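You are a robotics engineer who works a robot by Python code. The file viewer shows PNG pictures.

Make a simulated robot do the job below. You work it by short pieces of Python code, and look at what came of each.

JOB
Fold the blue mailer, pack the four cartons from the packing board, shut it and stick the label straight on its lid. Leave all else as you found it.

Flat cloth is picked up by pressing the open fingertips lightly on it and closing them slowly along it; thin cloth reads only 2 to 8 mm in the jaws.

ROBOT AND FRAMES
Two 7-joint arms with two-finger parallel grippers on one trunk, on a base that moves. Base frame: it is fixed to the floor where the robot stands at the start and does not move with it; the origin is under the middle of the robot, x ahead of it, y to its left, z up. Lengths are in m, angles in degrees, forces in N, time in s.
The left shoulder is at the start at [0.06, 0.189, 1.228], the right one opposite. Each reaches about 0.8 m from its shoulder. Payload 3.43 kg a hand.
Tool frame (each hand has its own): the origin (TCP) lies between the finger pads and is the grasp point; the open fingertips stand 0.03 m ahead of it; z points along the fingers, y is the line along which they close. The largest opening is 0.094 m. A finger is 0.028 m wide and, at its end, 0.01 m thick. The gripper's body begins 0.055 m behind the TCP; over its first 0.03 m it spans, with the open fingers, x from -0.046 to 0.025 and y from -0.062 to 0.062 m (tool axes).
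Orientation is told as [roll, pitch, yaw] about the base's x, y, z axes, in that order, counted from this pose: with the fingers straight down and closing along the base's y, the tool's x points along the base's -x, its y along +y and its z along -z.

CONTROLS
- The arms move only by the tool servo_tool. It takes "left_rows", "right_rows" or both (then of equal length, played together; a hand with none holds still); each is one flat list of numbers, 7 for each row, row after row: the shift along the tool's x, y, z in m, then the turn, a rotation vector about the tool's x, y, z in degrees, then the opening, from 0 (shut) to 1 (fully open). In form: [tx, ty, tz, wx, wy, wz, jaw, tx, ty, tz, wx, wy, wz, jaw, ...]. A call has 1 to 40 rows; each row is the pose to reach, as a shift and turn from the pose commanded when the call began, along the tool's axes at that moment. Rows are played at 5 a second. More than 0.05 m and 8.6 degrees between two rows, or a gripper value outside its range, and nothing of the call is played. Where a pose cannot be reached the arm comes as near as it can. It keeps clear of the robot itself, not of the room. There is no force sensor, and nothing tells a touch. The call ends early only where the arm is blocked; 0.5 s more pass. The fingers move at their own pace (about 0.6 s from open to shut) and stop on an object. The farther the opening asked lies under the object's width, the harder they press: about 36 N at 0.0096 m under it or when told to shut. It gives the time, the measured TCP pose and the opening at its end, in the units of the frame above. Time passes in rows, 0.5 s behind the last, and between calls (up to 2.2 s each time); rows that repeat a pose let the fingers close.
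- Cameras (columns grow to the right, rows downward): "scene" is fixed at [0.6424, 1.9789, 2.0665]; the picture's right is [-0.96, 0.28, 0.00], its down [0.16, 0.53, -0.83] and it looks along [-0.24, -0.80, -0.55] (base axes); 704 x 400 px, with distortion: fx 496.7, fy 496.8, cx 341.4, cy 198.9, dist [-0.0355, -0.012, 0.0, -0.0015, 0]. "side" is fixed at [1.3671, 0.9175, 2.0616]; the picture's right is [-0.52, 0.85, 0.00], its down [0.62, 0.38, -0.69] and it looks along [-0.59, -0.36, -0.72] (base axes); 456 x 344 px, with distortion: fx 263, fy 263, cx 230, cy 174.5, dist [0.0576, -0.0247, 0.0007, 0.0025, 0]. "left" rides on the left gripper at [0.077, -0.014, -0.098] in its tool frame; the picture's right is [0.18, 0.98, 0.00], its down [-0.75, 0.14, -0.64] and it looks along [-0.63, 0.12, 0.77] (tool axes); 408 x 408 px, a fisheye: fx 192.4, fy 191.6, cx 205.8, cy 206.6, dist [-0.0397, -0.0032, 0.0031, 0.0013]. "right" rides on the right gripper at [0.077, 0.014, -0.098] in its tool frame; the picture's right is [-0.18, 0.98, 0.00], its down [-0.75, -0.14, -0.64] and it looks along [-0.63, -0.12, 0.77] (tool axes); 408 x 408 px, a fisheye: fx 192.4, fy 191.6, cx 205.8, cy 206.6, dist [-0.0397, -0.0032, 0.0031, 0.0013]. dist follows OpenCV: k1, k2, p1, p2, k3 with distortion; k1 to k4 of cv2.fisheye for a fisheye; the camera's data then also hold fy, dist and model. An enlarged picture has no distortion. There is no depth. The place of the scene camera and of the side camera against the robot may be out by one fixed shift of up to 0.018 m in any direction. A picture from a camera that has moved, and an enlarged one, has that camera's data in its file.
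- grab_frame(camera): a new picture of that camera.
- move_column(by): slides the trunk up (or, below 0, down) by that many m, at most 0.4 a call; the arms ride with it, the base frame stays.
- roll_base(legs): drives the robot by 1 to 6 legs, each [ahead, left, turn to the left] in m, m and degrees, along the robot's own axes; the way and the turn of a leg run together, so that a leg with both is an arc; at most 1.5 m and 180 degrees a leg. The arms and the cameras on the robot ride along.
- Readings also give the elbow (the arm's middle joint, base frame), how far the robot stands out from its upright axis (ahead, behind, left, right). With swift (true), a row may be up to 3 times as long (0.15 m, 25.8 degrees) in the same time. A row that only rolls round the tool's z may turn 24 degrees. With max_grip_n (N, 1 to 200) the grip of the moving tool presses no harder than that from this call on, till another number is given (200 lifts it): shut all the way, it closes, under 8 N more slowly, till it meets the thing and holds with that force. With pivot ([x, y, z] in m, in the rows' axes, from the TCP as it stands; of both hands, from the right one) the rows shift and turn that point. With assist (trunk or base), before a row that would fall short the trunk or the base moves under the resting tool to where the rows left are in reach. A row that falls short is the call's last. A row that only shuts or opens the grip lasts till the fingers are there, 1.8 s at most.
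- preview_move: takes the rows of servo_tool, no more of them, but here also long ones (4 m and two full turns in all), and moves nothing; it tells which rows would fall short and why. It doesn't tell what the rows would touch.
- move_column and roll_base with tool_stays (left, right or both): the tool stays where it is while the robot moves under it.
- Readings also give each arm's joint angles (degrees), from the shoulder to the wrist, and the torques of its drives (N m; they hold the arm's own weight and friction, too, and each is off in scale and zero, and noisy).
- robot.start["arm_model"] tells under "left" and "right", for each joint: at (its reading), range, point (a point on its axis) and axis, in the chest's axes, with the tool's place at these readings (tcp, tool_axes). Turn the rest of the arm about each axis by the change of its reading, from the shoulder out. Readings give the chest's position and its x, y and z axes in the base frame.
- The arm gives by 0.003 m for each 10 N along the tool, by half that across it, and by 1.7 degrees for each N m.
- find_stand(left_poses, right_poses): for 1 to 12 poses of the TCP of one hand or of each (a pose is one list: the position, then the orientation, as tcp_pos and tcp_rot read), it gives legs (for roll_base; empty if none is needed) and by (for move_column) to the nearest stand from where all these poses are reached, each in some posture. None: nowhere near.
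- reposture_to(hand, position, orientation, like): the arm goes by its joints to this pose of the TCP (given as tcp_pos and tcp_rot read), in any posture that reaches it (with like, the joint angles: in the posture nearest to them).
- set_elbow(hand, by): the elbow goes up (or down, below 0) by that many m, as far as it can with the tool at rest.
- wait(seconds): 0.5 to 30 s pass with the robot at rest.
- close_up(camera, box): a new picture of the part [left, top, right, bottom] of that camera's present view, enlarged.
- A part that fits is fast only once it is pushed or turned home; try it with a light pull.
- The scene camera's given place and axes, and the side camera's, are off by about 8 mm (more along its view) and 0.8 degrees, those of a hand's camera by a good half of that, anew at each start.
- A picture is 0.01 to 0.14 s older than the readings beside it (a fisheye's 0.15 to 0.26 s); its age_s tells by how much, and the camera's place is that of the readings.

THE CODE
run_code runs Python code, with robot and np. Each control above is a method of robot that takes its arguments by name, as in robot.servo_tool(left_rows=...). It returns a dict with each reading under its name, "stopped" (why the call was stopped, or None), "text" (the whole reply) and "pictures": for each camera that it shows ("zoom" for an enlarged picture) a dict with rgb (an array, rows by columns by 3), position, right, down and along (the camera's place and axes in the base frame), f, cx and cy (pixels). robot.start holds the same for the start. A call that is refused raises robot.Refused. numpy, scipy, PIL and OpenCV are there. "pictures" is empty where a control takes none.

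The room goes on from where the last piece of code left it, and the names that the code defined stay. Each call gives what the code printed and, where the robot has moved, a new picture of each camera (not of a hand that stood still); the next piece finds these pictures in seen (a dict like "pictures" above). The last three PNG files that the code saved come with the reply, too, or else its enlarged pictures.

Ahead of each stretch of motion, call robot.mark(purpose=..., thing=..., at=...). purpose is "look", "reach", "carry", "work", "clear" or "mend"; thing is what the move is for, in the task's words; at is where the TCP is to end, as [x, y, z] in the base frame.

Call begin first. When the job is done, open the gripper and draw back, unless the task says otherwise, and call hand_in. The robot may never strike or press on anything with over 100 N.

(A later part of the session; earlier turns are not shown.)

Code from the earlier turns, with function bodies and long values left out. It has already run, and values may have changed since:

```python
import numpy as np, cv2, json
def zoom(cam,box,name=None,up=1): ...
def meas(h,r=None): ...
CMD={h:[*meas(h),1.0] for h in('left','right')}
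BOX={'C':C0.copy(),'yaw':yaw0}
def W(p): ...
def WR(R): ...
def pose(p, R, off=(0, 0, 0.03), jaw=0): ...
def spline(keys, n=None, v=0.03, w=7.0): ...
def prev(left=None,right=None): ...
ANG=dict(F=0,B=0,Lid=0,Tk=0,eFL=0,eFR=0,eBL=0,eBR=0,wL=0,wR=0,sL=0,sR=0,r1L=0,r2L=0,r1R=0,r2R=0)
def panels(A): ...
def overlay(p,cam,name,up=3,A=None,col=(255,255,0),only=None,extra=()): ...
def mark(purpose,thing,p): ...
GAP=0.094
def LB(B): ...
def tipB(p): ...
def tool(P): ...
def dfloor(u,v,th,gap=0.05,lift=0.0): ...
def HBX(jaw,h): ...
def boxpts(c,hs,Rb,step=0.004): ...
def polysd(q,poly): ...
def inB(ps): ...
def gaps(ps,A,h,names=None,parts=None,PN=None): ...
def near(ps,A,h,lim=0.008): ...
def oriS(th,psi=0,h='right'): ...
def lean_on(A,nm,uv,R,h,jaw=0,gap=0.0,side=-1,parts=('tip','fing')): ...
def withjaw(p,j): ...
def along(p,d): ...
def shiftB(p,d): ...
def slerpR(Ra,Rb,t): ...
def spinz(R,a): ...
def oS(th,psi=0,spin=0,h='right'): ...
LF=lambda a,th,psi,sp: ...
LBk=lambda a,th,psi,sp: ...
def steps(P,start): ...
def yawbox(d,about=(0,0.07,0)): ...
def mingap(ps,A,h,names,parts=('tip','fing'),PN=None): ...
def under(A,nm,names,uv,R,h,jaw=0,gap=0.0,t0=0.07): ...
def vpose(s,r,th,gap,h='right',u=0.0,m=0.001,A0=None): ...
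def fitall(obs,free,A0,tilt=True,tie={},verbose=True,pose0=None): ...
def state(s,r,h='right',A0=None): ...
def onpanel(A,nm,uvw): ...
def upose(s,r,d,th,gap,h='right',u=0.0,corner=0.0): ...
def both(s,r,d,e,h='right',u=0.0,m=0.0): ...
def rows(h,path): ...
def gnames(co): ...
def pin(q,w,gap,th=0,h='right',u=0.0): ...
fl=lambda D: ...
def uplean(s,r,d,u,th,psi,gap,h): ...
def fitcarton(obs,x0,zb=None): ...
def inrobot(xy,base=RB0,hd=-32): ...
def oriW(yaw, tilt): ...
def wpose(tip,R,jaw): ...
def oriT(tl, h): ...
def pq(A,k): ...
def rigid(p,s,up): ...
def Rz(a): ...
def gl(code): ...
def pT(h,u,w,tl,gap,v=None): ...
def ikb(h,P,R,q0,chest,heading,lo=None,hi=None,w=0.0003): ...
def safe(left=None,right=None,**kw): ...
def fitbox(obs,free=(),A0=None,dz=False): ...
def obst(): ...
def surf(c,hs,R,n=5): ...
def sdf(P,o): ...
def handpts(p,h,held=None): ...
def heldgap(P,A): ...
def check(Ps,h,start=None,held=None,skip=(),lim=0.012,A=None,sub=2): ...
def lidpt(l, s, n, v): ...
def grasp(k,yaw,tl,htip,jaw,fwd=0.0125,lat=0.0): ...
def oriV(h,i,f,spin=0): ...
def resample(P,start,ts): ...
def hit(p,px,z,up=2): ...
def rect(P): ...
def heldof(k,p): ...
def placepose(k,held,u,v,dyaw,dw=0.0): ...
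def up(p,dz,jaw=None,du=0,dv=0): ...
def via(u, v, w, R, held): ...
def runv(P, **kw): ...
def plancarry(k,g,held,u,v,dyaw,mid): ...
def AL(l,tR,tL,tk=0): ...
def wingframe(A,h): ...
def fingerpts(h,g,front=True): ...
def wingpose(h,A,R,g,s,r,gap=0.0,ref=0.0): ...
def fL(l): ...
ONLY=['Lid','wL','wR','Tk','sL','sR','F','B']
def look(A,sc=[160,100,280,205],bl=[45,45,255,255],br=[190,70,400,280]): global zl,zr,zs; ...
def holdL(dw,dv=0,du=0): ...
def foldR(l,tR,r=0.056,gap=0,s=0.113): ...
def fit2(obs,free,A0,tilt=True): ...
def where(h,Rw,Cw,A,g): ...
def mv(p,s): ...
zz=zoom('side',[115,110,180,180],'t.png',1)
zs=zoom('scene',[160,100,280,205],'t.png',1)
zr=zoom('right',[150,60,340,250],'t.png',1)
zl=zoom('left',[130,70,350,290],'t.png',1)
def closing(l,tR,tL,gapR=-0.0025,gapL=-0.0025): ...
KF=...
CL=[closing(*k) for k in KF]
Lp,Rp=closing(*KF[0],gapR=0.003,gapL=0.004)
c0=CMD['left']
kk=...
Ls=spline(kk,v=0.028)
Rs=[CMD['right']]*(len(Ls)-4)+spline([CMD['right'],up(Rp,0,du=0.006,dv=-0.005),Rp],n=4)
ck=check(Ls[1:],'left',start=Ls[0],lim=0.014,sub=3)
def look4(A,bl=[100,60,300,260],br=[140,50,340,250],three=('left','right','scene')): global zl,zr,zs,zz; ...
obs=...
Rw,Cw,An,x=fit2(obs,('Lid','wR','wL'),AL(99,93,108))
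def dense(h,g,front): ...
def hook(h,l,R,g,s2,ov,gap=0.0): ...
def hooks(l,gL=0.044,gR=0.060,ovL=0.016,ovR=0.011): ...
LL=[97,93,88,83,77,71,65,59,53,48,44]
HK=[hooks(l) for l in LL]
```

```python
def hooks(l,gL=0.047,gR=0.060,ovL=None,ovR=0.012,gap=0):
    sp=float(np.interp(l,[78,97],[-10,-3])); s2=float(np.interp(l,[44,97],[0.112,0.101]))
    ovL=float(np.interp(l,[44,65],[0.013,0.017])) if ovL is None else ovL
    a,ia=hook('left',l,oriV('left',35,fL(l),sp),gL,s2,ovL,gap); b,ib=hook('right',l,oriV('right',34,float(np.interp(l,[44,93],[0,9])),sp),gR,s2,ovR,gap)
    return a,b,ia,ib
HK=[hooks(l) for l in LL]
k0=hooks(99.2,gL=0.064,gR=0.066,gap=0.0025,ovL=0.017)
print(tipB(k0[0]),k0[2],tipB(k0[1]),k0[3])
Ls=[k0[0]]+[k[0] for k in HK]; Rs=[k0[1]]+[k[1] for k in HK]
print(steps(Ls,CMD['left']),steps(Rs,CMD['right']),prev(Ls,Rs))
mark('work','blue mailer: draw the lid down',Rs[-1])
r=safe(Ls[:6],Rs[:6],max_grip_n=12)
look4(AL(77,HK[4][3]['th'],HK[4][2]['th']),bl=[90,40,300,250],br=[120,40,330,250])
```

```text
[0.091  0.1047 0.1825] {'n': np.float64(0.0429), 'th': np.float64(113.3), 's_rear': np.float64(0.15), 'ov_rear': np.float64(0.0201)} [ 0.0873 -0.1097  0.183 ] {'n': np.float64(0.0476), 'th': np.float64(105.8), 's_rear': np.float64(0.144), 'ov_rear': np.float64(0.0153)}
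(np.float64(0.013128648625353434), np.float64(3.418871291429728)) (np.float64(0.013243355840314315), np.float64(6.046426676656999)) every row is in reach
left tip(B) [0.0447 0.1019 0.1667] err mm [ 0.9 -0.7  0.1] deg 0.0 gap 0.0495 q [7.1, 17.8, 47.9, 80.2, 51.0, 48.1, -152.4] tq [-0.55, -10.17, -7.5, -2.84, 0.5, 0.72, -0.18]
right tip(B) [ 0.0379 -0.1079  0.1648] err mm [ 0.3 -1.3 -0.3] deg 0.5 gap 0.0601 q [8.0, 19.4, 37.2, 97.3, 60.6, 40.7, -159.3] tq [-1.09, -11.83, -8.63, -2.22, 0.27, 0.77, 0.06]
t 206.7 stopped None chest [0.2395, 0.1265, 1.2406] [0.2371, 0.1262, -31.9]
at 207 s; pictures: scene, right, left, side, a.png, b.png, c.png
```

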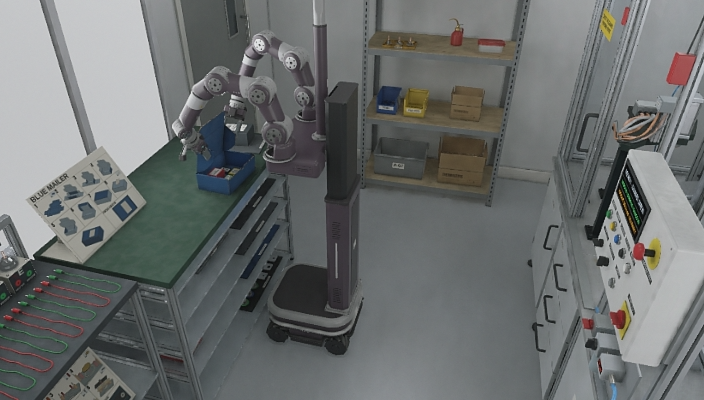

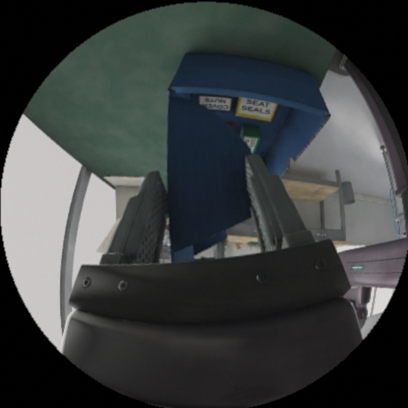

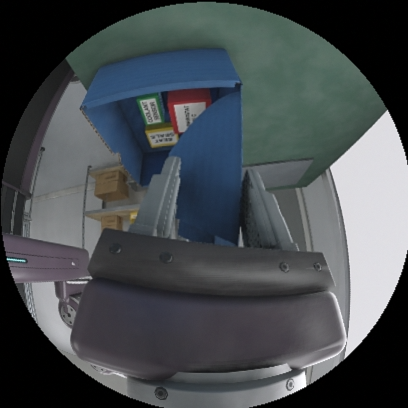

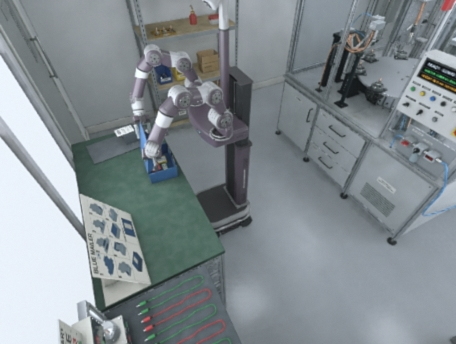

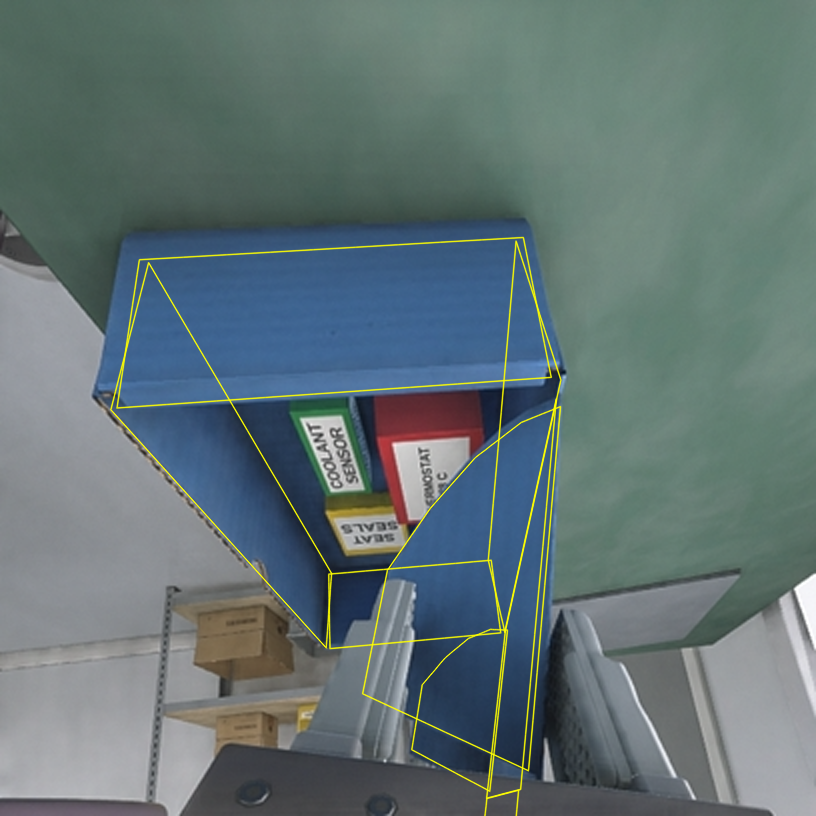

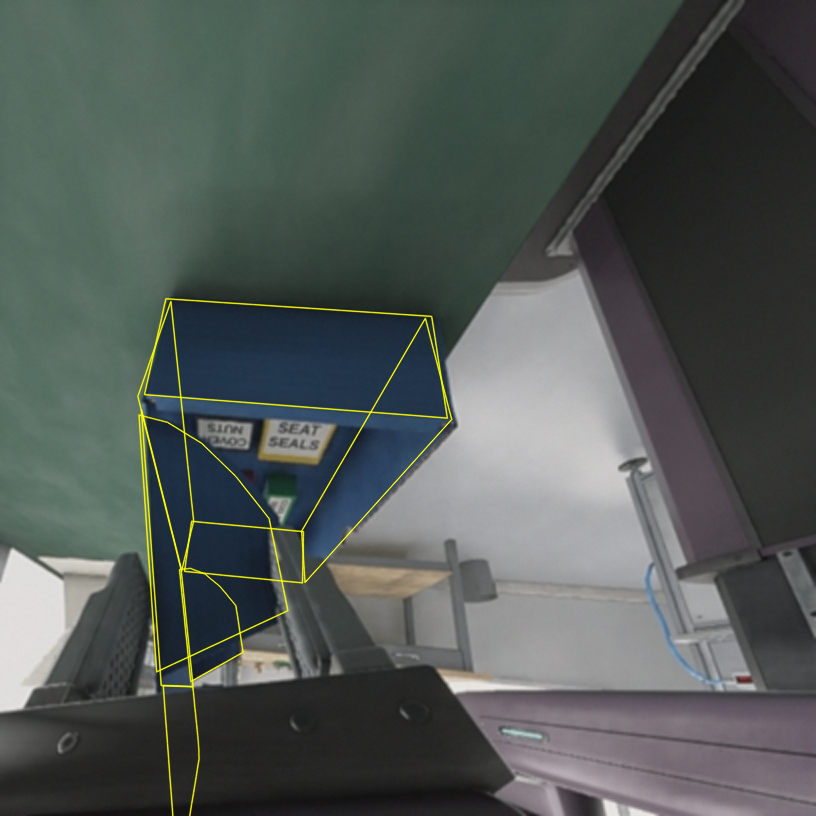

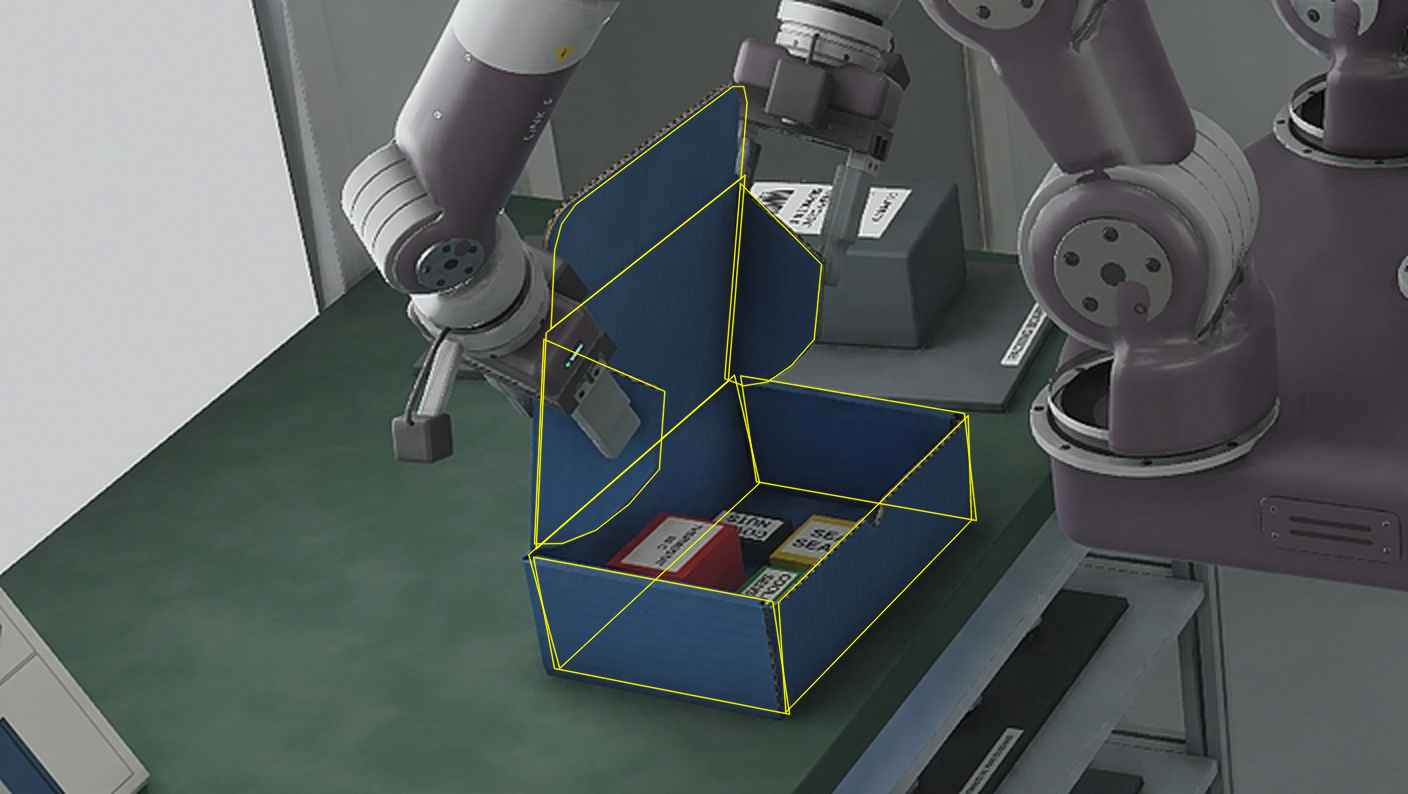

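```python
BOX['C']=W((0,0.002,0))
LL=[71,65,59,53]
HK=[hooks(l,gL=0.051) for l in LL]
for l,k in zip(LL,HK): print(l,{a:float(b) for a,b in k[2].items()},{a:float(b) for a,b in k[3].items()})
r=safe([k[0] for k in HK],[k[1] for k in HK],max_grip_n=10)
look4(AL(53,HK[-1][3]['th'],HK[-1][2]['th']),bl=[90,40,300,250],br=[120,60,290,230])
```

```text
71 {'n': 0.047, 'th': 111.5, 's_rear': 0.099, 'ov_rear': 0.0255} {'n': 0.0557, 'th': 103.6, 's_rear': 0.098, 'ov_rear': 0.0219}
65 {'n': 0.0445, 'th': 112.6, 's_rear': 0.078, 'ov_rear': 0.0255} {'n': 0.0533, 'th': 104.2, 's_rear': 0.077, 'ov_rear': 0.0219}
59 {'n': 0.0403, 'th': 113.3, 's_rear': 0.074, 'ov_rear': 0.0244} {'n': 0.0491, 'th': 105.4, 's_rear': 0.072, 'ov_rear': 0.0219}
53 {'n': 0.0355, 'th': 114.6, 's_rear': 0.07, 'ov_rear': 0.0232} {'n': 0.0441, 'th': 107.0, 's_rear': 0.067, 'ov_rear': 0.0219}
left tip(B) [0.0169 0.1046 0.1403] err mm [-0.2  0.   2.5] deg 0.0 gap 0.0568 q [8.1, 20.5, 49.0, 80.6, 48.9, 48.6, -151.2] tq [0.1, -9.67, -6.3, -1.65, 0.38, 0.61, -0.17]
right tip(B) [ 0.0139 -0.1079  0.1339] err mm [-0.8 -1.2  0.4] deg 0.5 gap 0.0601 q [7.6, 22.3, 39.5, 97.0, 60.6, 39.7, -159.4] tq [-0.41, -11.31, -7.73, -1.96, 0.27, 0.76, 0.03]
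t 208.6 stopped None chest [0.2397, 0.1264, 1.2405] [0.2371, 0.1262, -31.9]
at 209 s; pictures: scene, right, left, side, a.png, b.png, c.png
```

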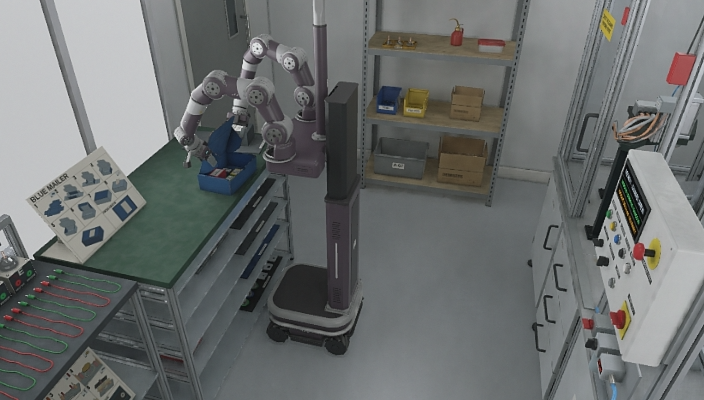

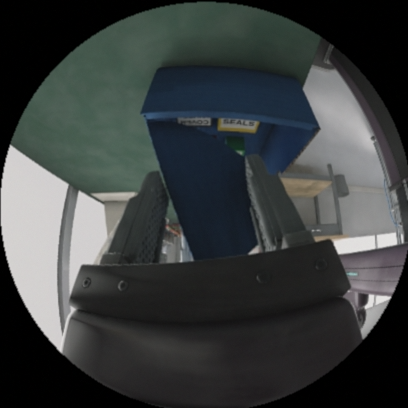

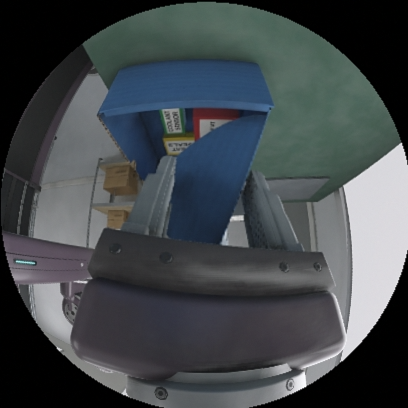

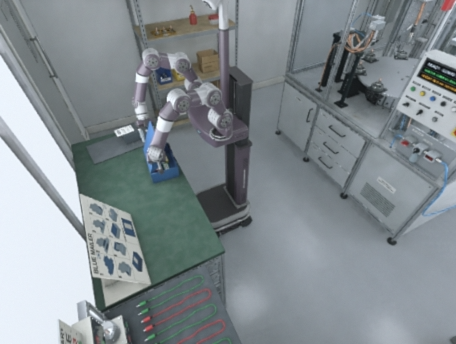

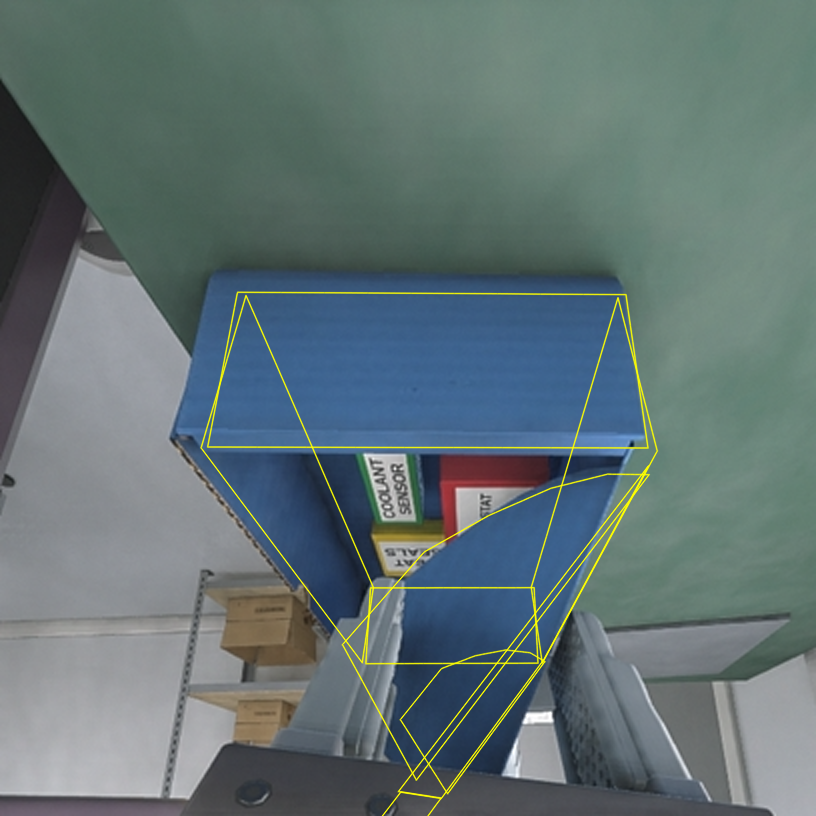

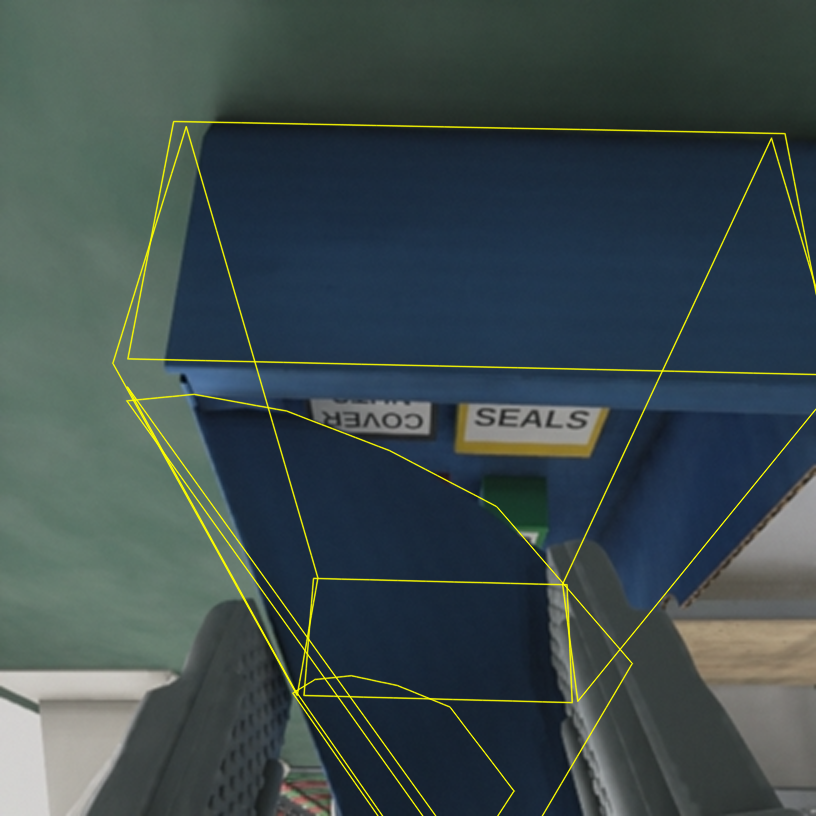

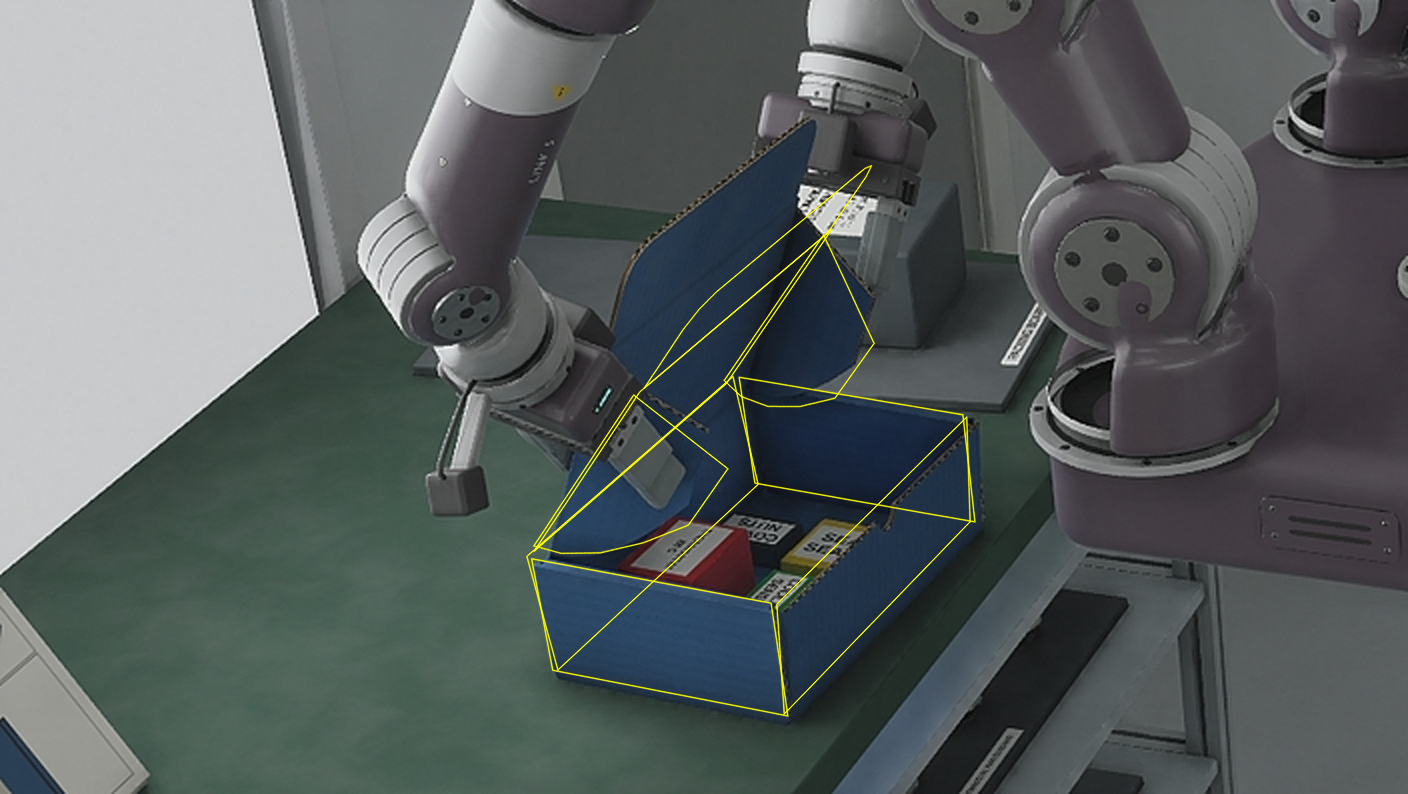

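```python
obs=[(zs,'scene',2,[((-0.08,0.124,-0.003),(790,722)),((0.08,0.124,0.078),(533,560)),((-0.08,-0.124,-0.003),(983,525)),(('wR',5),(872,300)),(('wL',5),(708,428)),(('wL',4),(690,505)),(('Tk',3),(812,120))]),
(zr,'right',2,[((0.08,-0.124,-0.003),(208,127)),((0.08,-0.124,0.0765),(166,366))]),
(zl,'left',2,[((0.08,0.124,-0.003),(617,276)),((-0.08,0.124,-0.003),(215,270)),((0.08,0.124,0.0765),(647,436)),(('Lid',3),(624,462))])]
Rw,Cw,An,x=fit2(obs,('Lid','B','wR','wL'),AL(65,105,115))
where('right',Rw,Cw,An,0.060); where('left',Rw,Cw,An,0.0568)
a=zoom('left',[225,85,295,155],'a.png',2); b=zoom('right',[125,85,195,155],'b.png',2); c=zoom('scene',[195,150,250,190],'c.png',2)
```

```text
du,dv,dyaw,roll,pitch [-0.0067  0.0034 -0.8292 -0.372  -0.3043] {'Lid': np.float64(25.2), 'B': np.float64(88.8), 'wR': np.float64(99.1), 'wL': np.float64(113.4)} l 66.0 res [0.9 0.3 0.6 0.1 0.8 1.2 0.5 1.2 0.4 0.5 1.  2.2 0.3]
right pad s,r,n [0.0898 0.0581 0.0017]
right front s,r,n [0.0923 0.0662 0.0045]
left pad s,r,n [0.0969 0.0558 0.0022]
left front s,r,n [0.0996 0.0631 0.0067]
at 209 s; pictures: a.png, b.png, c.png
```

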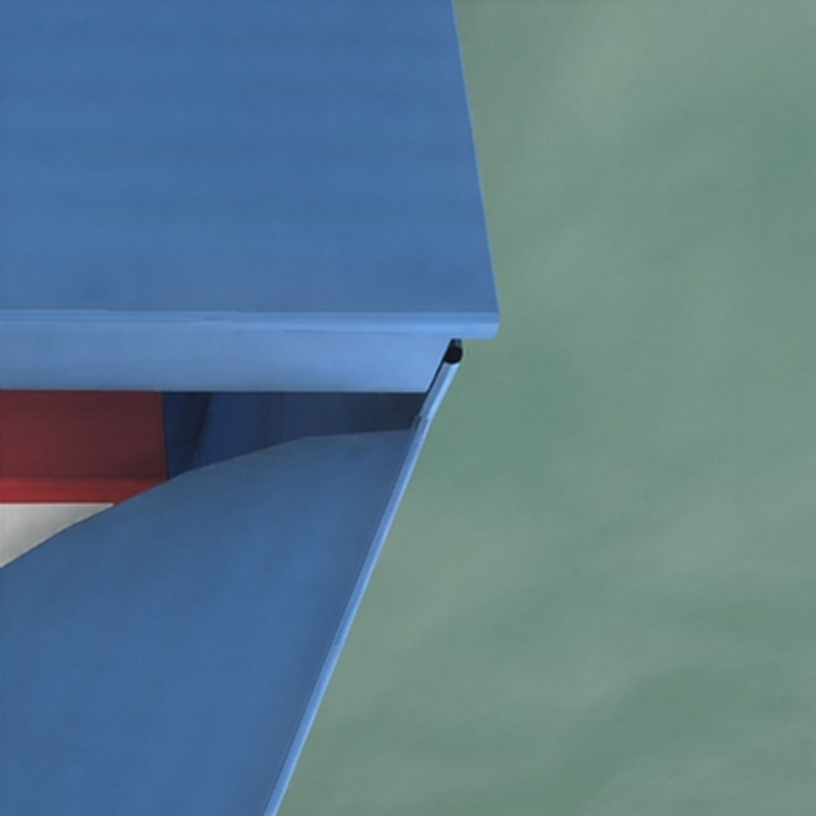

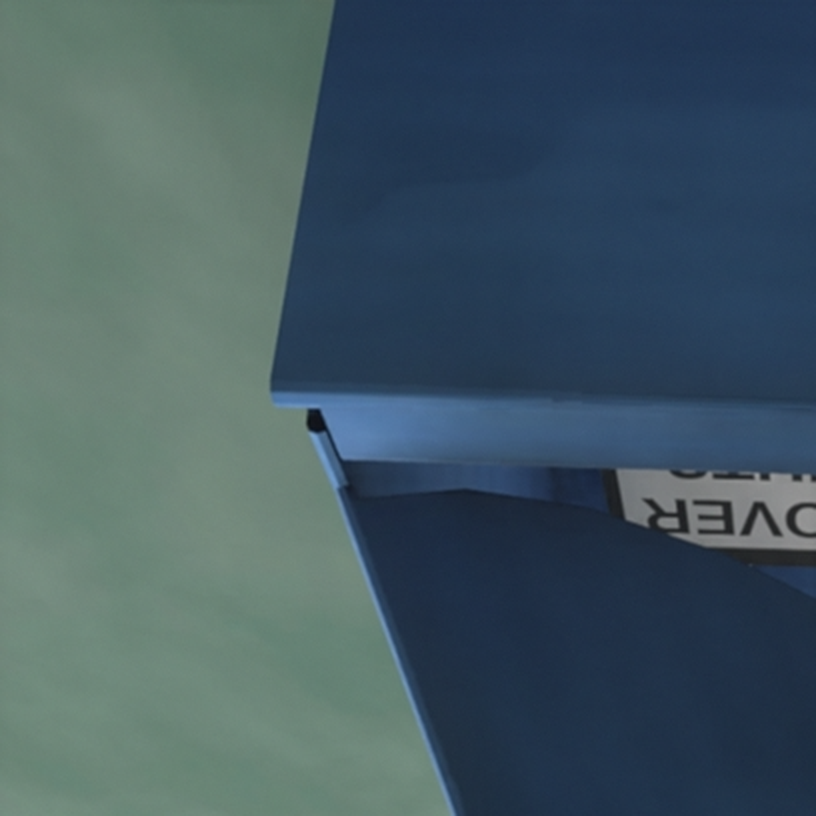

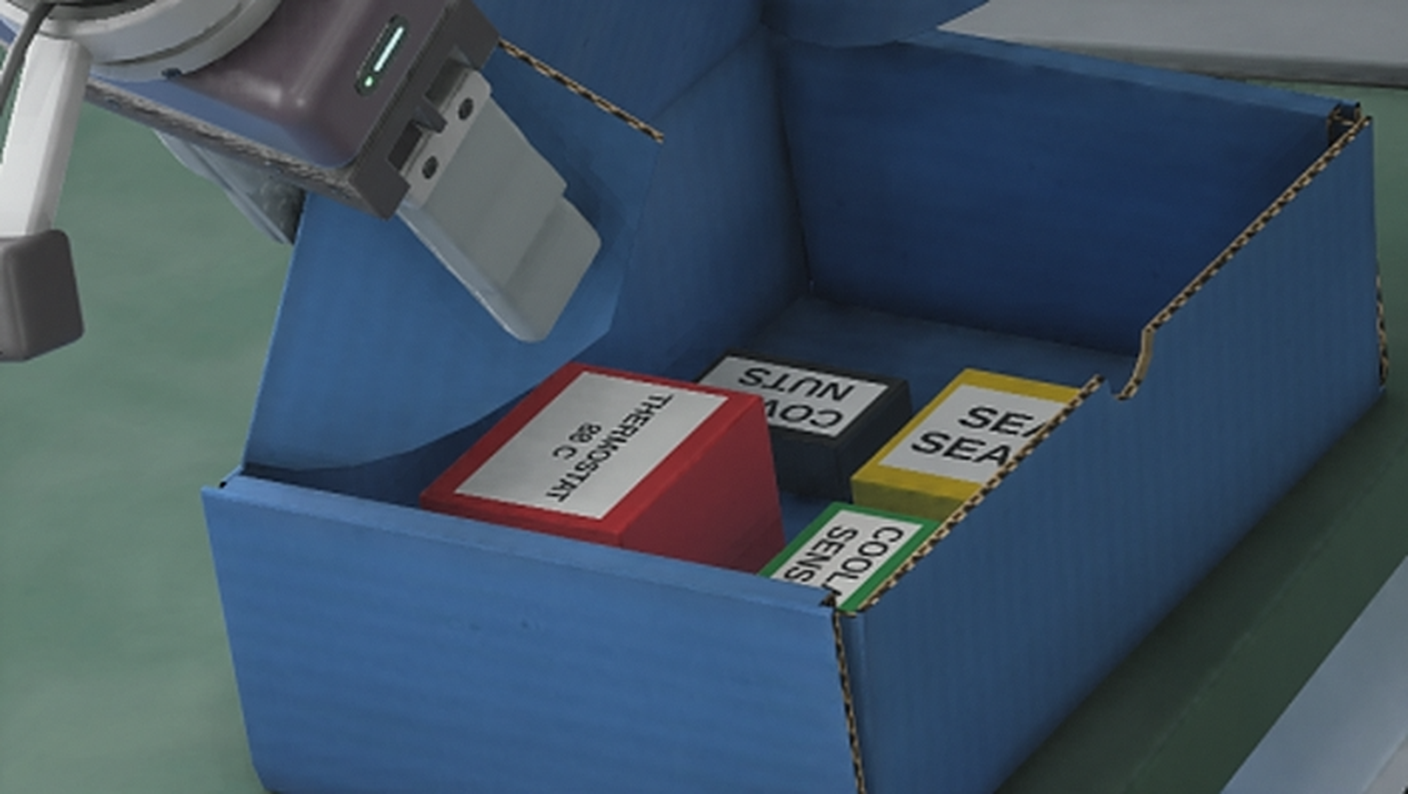

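```python
BOX['C']=np.r_[Cw[:2],0.8638]; BOX['yaw']+=x[2]; ANG.update(An); ANG['B']=88.5
def hookn(h,l,R,n,s2,ov):
    g=0.06
    for _ in range(4):
        p,i=hook(h,l,R,g,s2,ov); g+=(n-i['n'])/np.sin(np.radians(l+5))
    p,i=hook(h,l,R,g,s2,ov); i['g']=round(g,4); return p,i
LL=[64,59,54,50,46]; HK=[]
for l in LL:
    t=(66-l)/20
    a,ia=hookn('left',l,oriV('left',35,4+3*t,-10+5*t),0.052,0.097+0.019*t,0.019)
    b,ib=hookn('right',l,oriV('right',34,4+1*t,-10+4*t),0.057,0.090+0.022*t,0.011)
    HK.append((a,b,ia,ib)); print(l,tipB(a),{k:float(v) for k,v in ia.items()},'\n   ',tipB(b),{k:float(v) for k,v in ib.items()})
for h in ('left','right'): print(h,tipB((*meas(h),0)))
print(prev([k[0] for k in HK],[k[1] for k in HK]))
```

```text
64 [0.0209 0.0999 0.14  ] {'n': 0.052, 'th': 111.5, 's_rear': 0.067, 'ov_rear': 0.0282, 'g': 0.0594} 
    [ 0.0218 -0.1076  0.1322] {'n': 0.057, 'th': 102.4, 's_rear': 0.06, 'ov_rear': 0.0212, 'g': 0.0645}
59 [0.0147 0.1002 0.1361] {'n': 0.052, 'th': 111.5, 's_rear': 0.066, 'ov_rear': 0.0275, 'g': 0.0629} 
    [ 0.016  -0.1078  0.1287] {'n': 0.057, 'th': 102.4, 's_rear': 0.059, 'ov_rear': 0.0206, 'g': 0.0681}
54 [0.0088 0.1006 0.1314] {'n': 0.052, 'th': 111.5, 's_rear': 0.064, 'ov_rear': 0.0266, 'g': 0.0671} 
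    [ 0.0105 -0.1081  0.1243] {'n': 0.057, 'th': 102.4, 's_rear': 0.058, 'ov_rear': 0.0199, 'g': 0.0724}
50 [0.0046 0.101  0.1271] {'n': 0.052, 'th': 111.5, 's_rear': 0.062, 'ov_rear': 0.0258, 'g': 0.071} 
    [ 0.0065 -0.1083  0.1201] {'n': 0.057, 'th': 102.4, 's_rear': 0.056, 'ov_rear': 0.0194, 'g': 0.0767}
46 [0.0007 0.1013 0.1222] {'n': 0.052, 'th': 111.5, 's_rear': 0.06, 'ov_rear': 0.025, 'g': 0.0756} 
    [ 0.0029 -0.1086  0.1155] {'n': 0.057, 'th': 102.4, 's_rear': 0.054, 'ov_rear': 0.0188, 'g': 0.0814}
left [0.0221 0.1014 0.1403]
right [ 0.0222 -0.111   0.1339]
every row is in reach
at 209 s; pictures: scene, side
```

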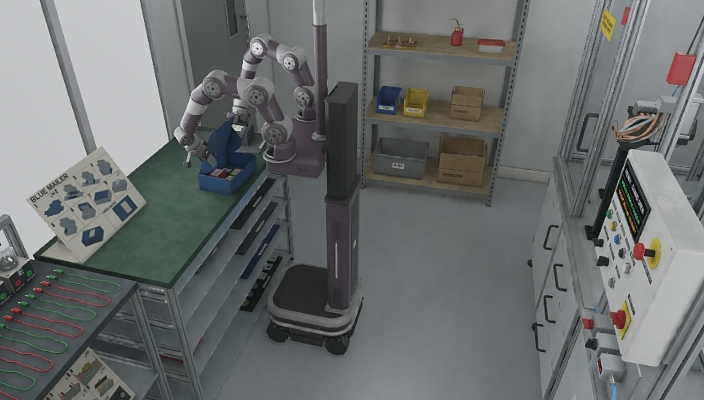

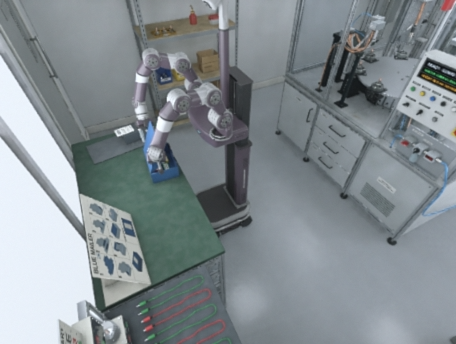

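```python
LL=[63,58,52,47]; HK=[]
for l in LL:
    t=(66-l)/19
    a,ia=hookn('left',l,oriV('left',35-8*t,4+14*t,-10+4*t),0.053,0.097+0.001*t,0.018)
    b,ib=hookn('right',l,oriV('right',34-8*t,4+13*t,-10+5*t),0.057,0.090+0.003*t,0.011)
    HK.append((a,b,ia,ib)); A=AL(l,ib['th'],ia['th'])
    print(l,tipB(a),{k:float(v) for k,v in ia.items()},{n:round(float(v),4) for n,v in gaps(a,A,'left').items() if v<0.012 and 'tip' not in n},'\n   ',tipB(b),{k:float(v) for k,v in ib.items()},{n:round(float(v),4) for n,v in gaps(b,A,'right').items() if v<0.012 and 'tip' not in n})
print(steps([k[0] for k in HK],CMD['left']),prev([k[0] for k in HK],[k[1] for k in HK]))
```

```text
63 [0.0199 0.101  0.1376] {'n': 0.053, 'th': 110.2, 's_rear': 0.066, 'ov_rear': 0.0273, 'g': 0.0599} {'Lid/fing': 0.0081, 'Tk/gbox': 0.0064, 'wL/fing': 0.0091} 
    [ 0.0214 -0.1079  0.1302] {'n': 0.057, 'th': 102.4, 's_rear': 0.06, 'ov_rear': 0.0208, 'g': 0.064} {'Lid/fing': 0.0084, 'Tk/gbox': 0.0111, 'wR/fing': 0.0096}
58 [0.0152 0.1016 0.1316] {'n': 0.053, 'th': 110.2, 's_rear': 0.065, 'ov_rear': 0.0266, 'g': 0.061} {'Lid/fing': 0.009, 'Tk/gbox': 0.0037, 'wL/fing': 0.0101} 
    [ 0.017  -0.1086  0.1245] {'n': 0.057, 'th': 102.4, 's_rear': 0.059, 'ov_rear': 0.0198, 'g': 0.0653} {'Lid/fing': 0.0095, 'Tk/gbox': 0.0086, 'wR/fing': 0.0108}
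52 [0.0102 0.1024 0.124 ] {'n': 0.053, 'th': 110.2, 's_rear': 0.063, 'ov_rear': 0.0257, 'g': 0.0624} {'Lid/fing': 0.0101, 'Tk/gbox': 0.0003, 'wL/fing': 0.0088} 
    [ 0.0125 -0.1096  0.1173] {'n': 0.057, 'th': 102.4, 's_rear': 0.058, 'ov_rear': 0.0184, 'g': 0.0668} {'Lid/fing': 0.0107, 'Tk/gbox': 0.0054, 'wR/fing': 0.01}
47 [0.0067 0.103  0.1173] {'n': 0.053, 'th': 110.2, 's_rear': 0.062, 'ov_rear': 0.0248, 'g': 0.0636} {'Lid/fing': 0.011, 'Tk/gbox': -0.0017, 'wL/fing': 0.0078} 
    [ 0.0092 -0.1104  0.111 ] {'n': 0.057, 'th': 102.4, 's_rear': 0.058, 'ov_rear': 0.017, 'g': 0.068} {'Lid/fing': 0.0116, 'Tk/gbox': 0.0027, 'wR/fing': 0.009}
(np.float64(0.010215384131225769), np.float64(4.992134511866342)) every row is in reach
at 209 s; pictures: scene, side
```

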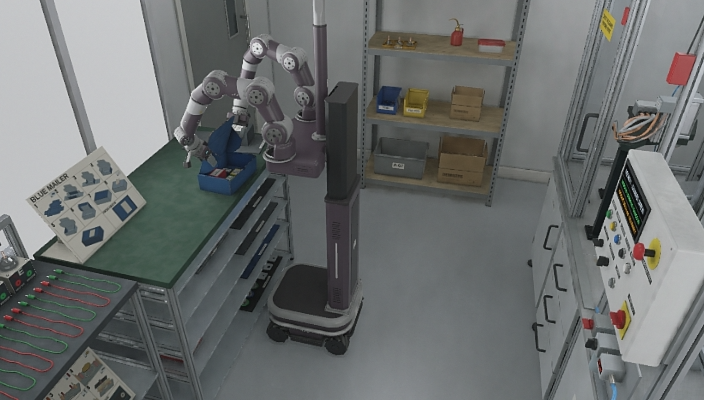

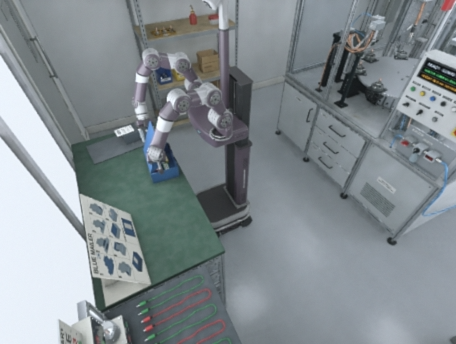

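```python
HK=[]
for l in LL:
    t=(66-l)/19
    a,ia=hook('left',l,oriV('left',35,4+12*t,-10+5*t),0.063,0.097+0.003*t,0.017)
    b,ib=hook('right',l,oriV('right',34-3*t,4+11*t,-10+7*t),0.067,0.090+0.005*t,0.012)
    HK.append((a,b,ia,ib)); A=AL(l,ib['th'],ia['th'])
    print(l,tipB(a),{k:float(v) for k,v in ia.items()},{n:round(float(v),4) for n,v in gaps(a,A,'left').items() if v<0.012 and 'tip' not in n},'\n   ',tipB(b),{k:float(v) for k,v in ib.items()},{n:round(float(v),4) for n,v in gaps(b,A,'right').items() if v<0.012 and 'tip' not in n})
mark('work','blue mailer: lower the lid, wings in',HK[-1][1])
r=safe([k[0] for k in HK],[k[1] for k in HK],max_grip_n=10)
look4(AL(47,HK[-1][3]['th'],HK[-1][2]['th']),bl=[90,40,300,250],br=[120,50,320,250])
```

```text
63 [0.019  0.1018 0.1366] {'n': 0.0556, 'th': 108.4, 's_rear': 0.065, 'ov_rear': 0.0264} {'Lid/fing': 0.0083, 'Tk/gbox': 0.0091, 'wL/fing': 0.0094} 
    [ 0.0205 -0.1068  0.1292] {'n': 0.0594, 'th': 102.8, 's_rear': 0.058, 'ov_rear': 0.0218} {'Lid/fing': 0.0086, 'Tk/gbox': 0.0113, 'wR/fing': 0.01}
58 [0.015  0.1024 0.1311] {'n': 0.0538, 'th': 109.0, 's_rear': 0.063, 'ov_rear': 0.0251} {'Lid/fing': 0.0097, 'Tk/gbox': 0.0102, 'wL/fing': 0.0109} 
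    [ 0.017  -0.1078  0.1241] {'n': 0.0575, 'th': 103.2, 's_rear': 0.057, 'ov_rear': 0.0198} {'Lid/fing': 0.0103, 'Tk/gbox': 0.0115, 'wR/fing': 0.0116}
52 [0.0109 0.1032 0.1242] {'n': 0.0515, 'th': 109.8, 's_rear': 0.061, 'ov_rear': 0.0235} {'Lid/fing': 0.0114, 'Tk/gbox': 0.0113, 'wL/fing': 0.0112} 
    [ 0.013  -0.109   0.1176] {'n': 0.0553, 'th': 103.7, 's_rear': 0.057, 'ov_rear': 0.0175} {'Tk/gbox': 0.0113, 'wR/fing': 0.0112}
47 [0.008  0.1038 0.1183] {'n': 0.0496, 'th': 110.4, 's_rear': 0.06, 'ov_rear': 0.0221} {'wL/fing': 0.0108} 
    [ 0.0102 -0.1101  0.112 ] {'n': 0.0534, 'th': 104.2, 's_rear': 0.057, 'ov_rear': 0.0154} {'Tk/gbox': 0.0108, 'wR/fing': 0.0106}
left tip(B) [0.0082 0.1037 0.1189] err mm [ 0.4 -0.1  0.7] deg 0.3 gap 0.0627 q [10.8, 6.4, 68.3, 81.0, 66.8, 41.6, -173.7] tq [-0.23, -7.84, -6.92, -1.21, 0.18, 0.69, -0.21]
right tip(B) [ 0.0092 -0.1123  0.1117] err mm [-1.  -2.3 -0.3] deg 0.3 gap 0.0676 q [6.6, -0.6, 71.8, 88.5, 79.6, 32.4, -173.7] tq [0.03, -8.32, -8.63, -2.37, 0.21, 0.61, 0.04]
t 210.0 stopped None chest [0.2389, 0.1266, 1.2349] [0.2371, 0.1262, -31.9]
at 210 s; pictures: scene, right, left, side, a.png, b.png, c.png
```

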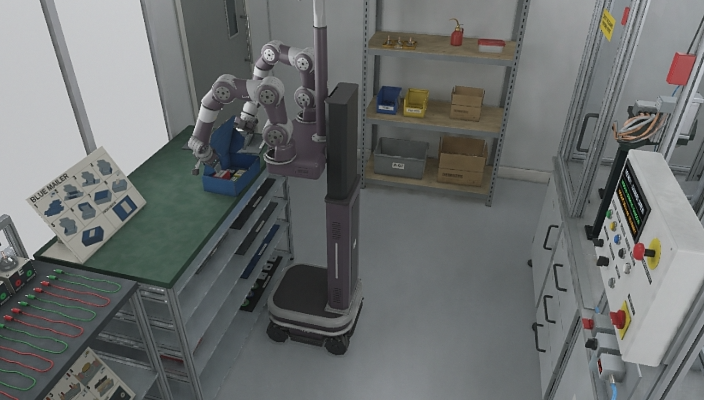

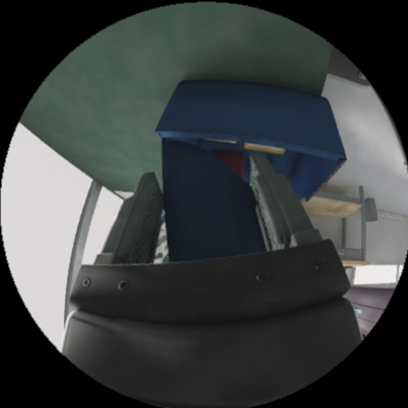

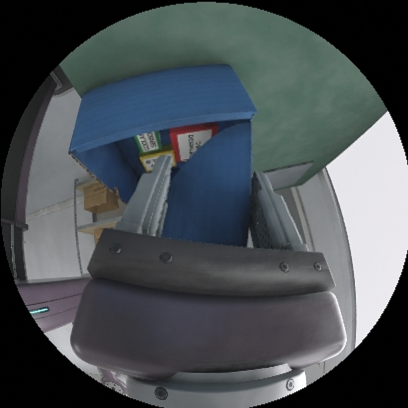

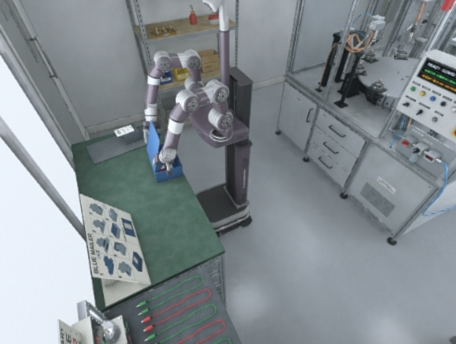

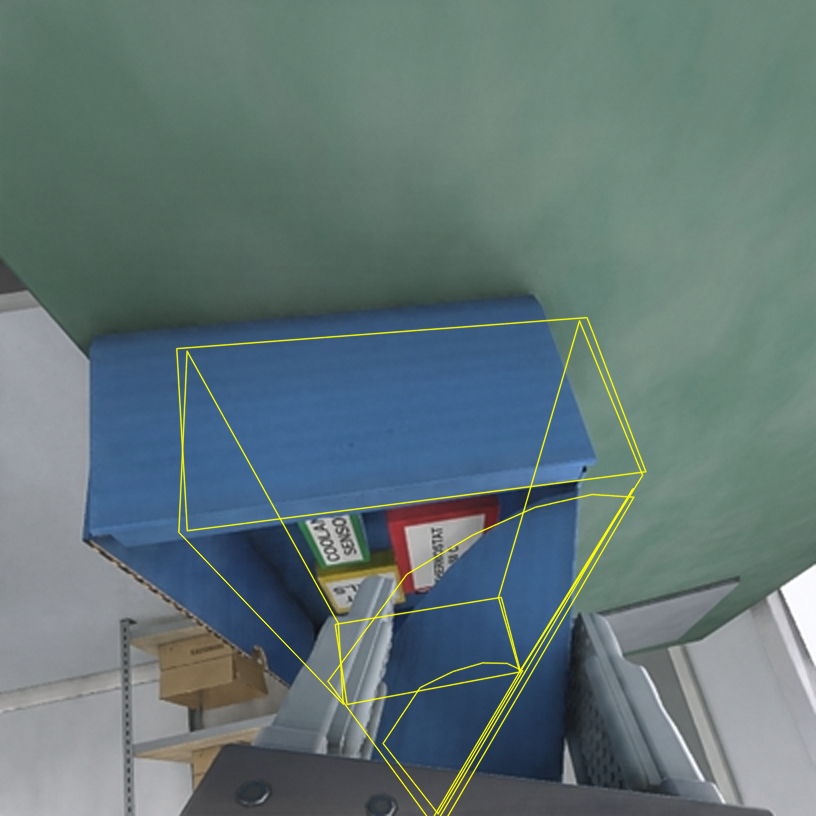

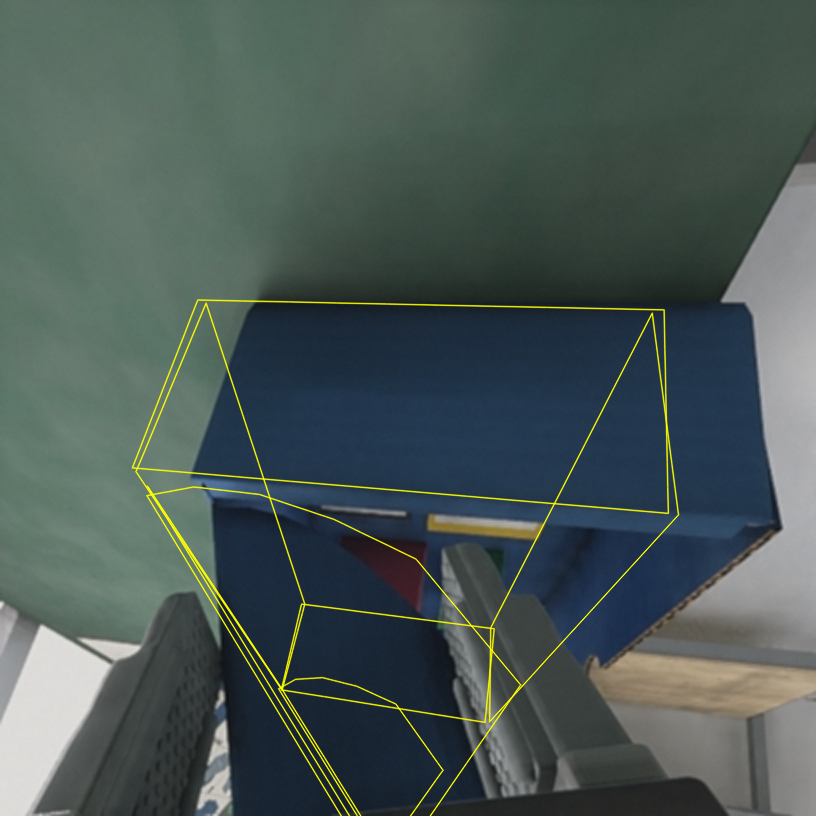

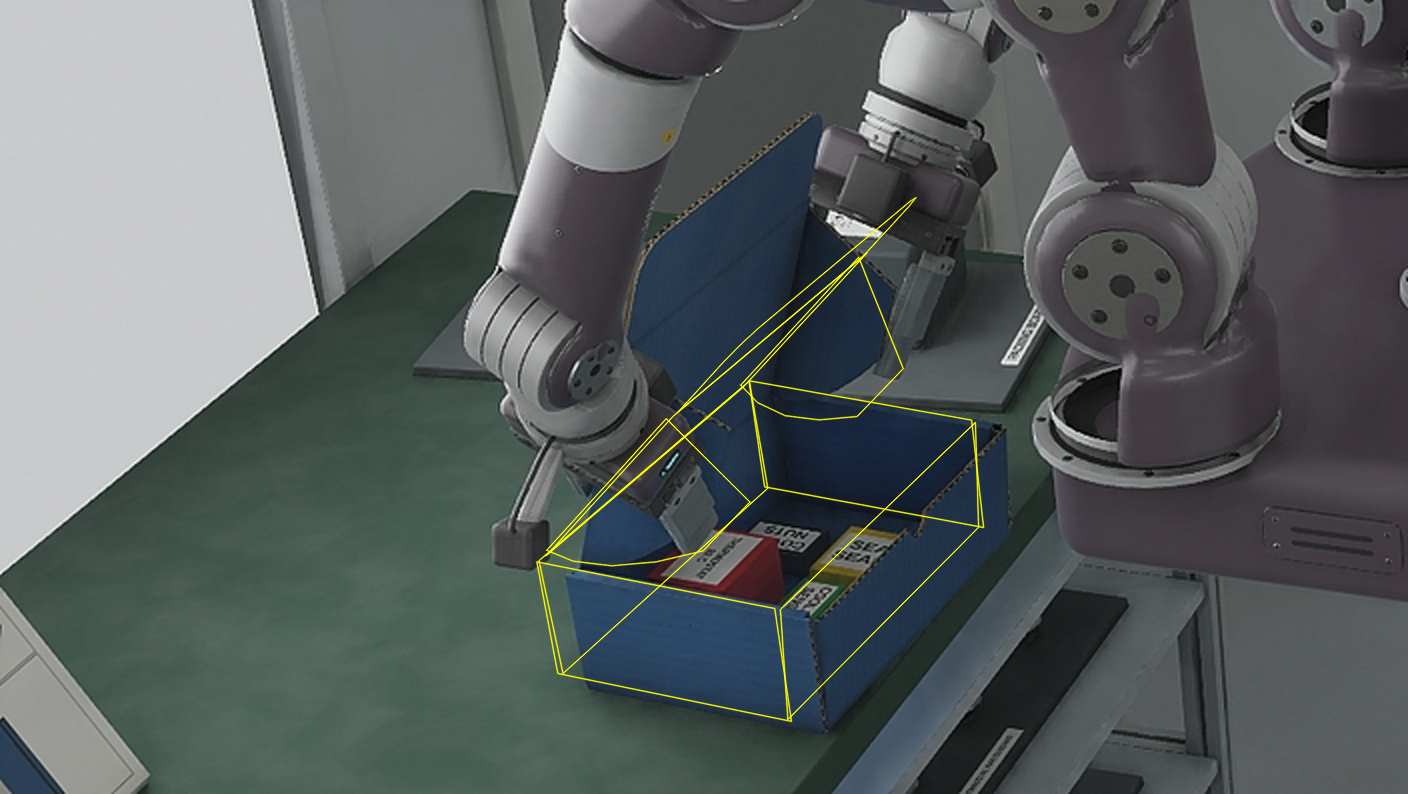

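```python
import inspect
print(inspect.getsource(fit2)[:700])
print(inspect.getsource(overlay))
look4(ANG)
print(ONLY)
```

```text
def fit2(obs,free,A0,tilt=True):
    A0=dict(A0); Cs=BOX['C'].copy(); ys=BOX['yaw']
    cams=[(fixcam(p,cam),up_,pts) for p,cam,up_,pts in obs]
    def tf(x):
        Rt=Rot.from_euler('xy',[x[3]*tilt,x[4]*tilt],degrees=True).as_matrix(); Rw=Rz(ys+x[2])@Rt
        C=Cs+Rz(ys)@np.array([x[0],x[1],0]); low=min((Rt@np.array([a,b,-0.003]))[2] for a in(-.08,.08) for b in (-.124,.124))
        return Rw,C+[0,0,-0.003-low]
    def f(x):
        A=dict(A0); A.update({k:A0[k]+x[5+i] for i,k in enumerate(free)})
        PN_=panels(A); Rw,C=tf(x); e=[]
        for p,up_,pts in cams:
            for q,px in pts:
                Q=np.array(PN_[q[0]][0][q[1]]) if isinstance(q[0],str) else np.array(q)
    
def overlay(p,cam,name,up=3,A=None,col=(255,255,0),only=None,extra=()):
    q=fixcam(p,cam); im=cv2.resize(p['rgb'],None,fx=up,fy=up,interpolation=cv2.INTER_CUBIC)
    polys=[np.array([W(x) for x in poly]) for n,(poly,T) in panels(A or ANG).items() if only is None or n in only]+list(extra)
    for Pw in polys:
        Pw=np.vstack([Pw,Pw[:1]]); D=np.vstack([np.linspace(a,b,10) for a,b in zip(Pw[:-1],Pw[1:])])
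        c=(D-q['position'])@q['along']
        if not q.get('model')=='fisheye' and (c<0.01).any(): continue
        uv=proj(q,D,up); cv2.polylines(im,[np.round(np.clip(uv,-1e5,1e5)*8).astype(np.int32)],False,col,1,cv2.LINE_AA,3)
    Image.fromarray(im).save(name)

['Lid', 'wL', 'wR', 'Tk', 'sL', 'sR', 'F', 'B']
at 210 s; pictures: a.png, b.png, c.png
```

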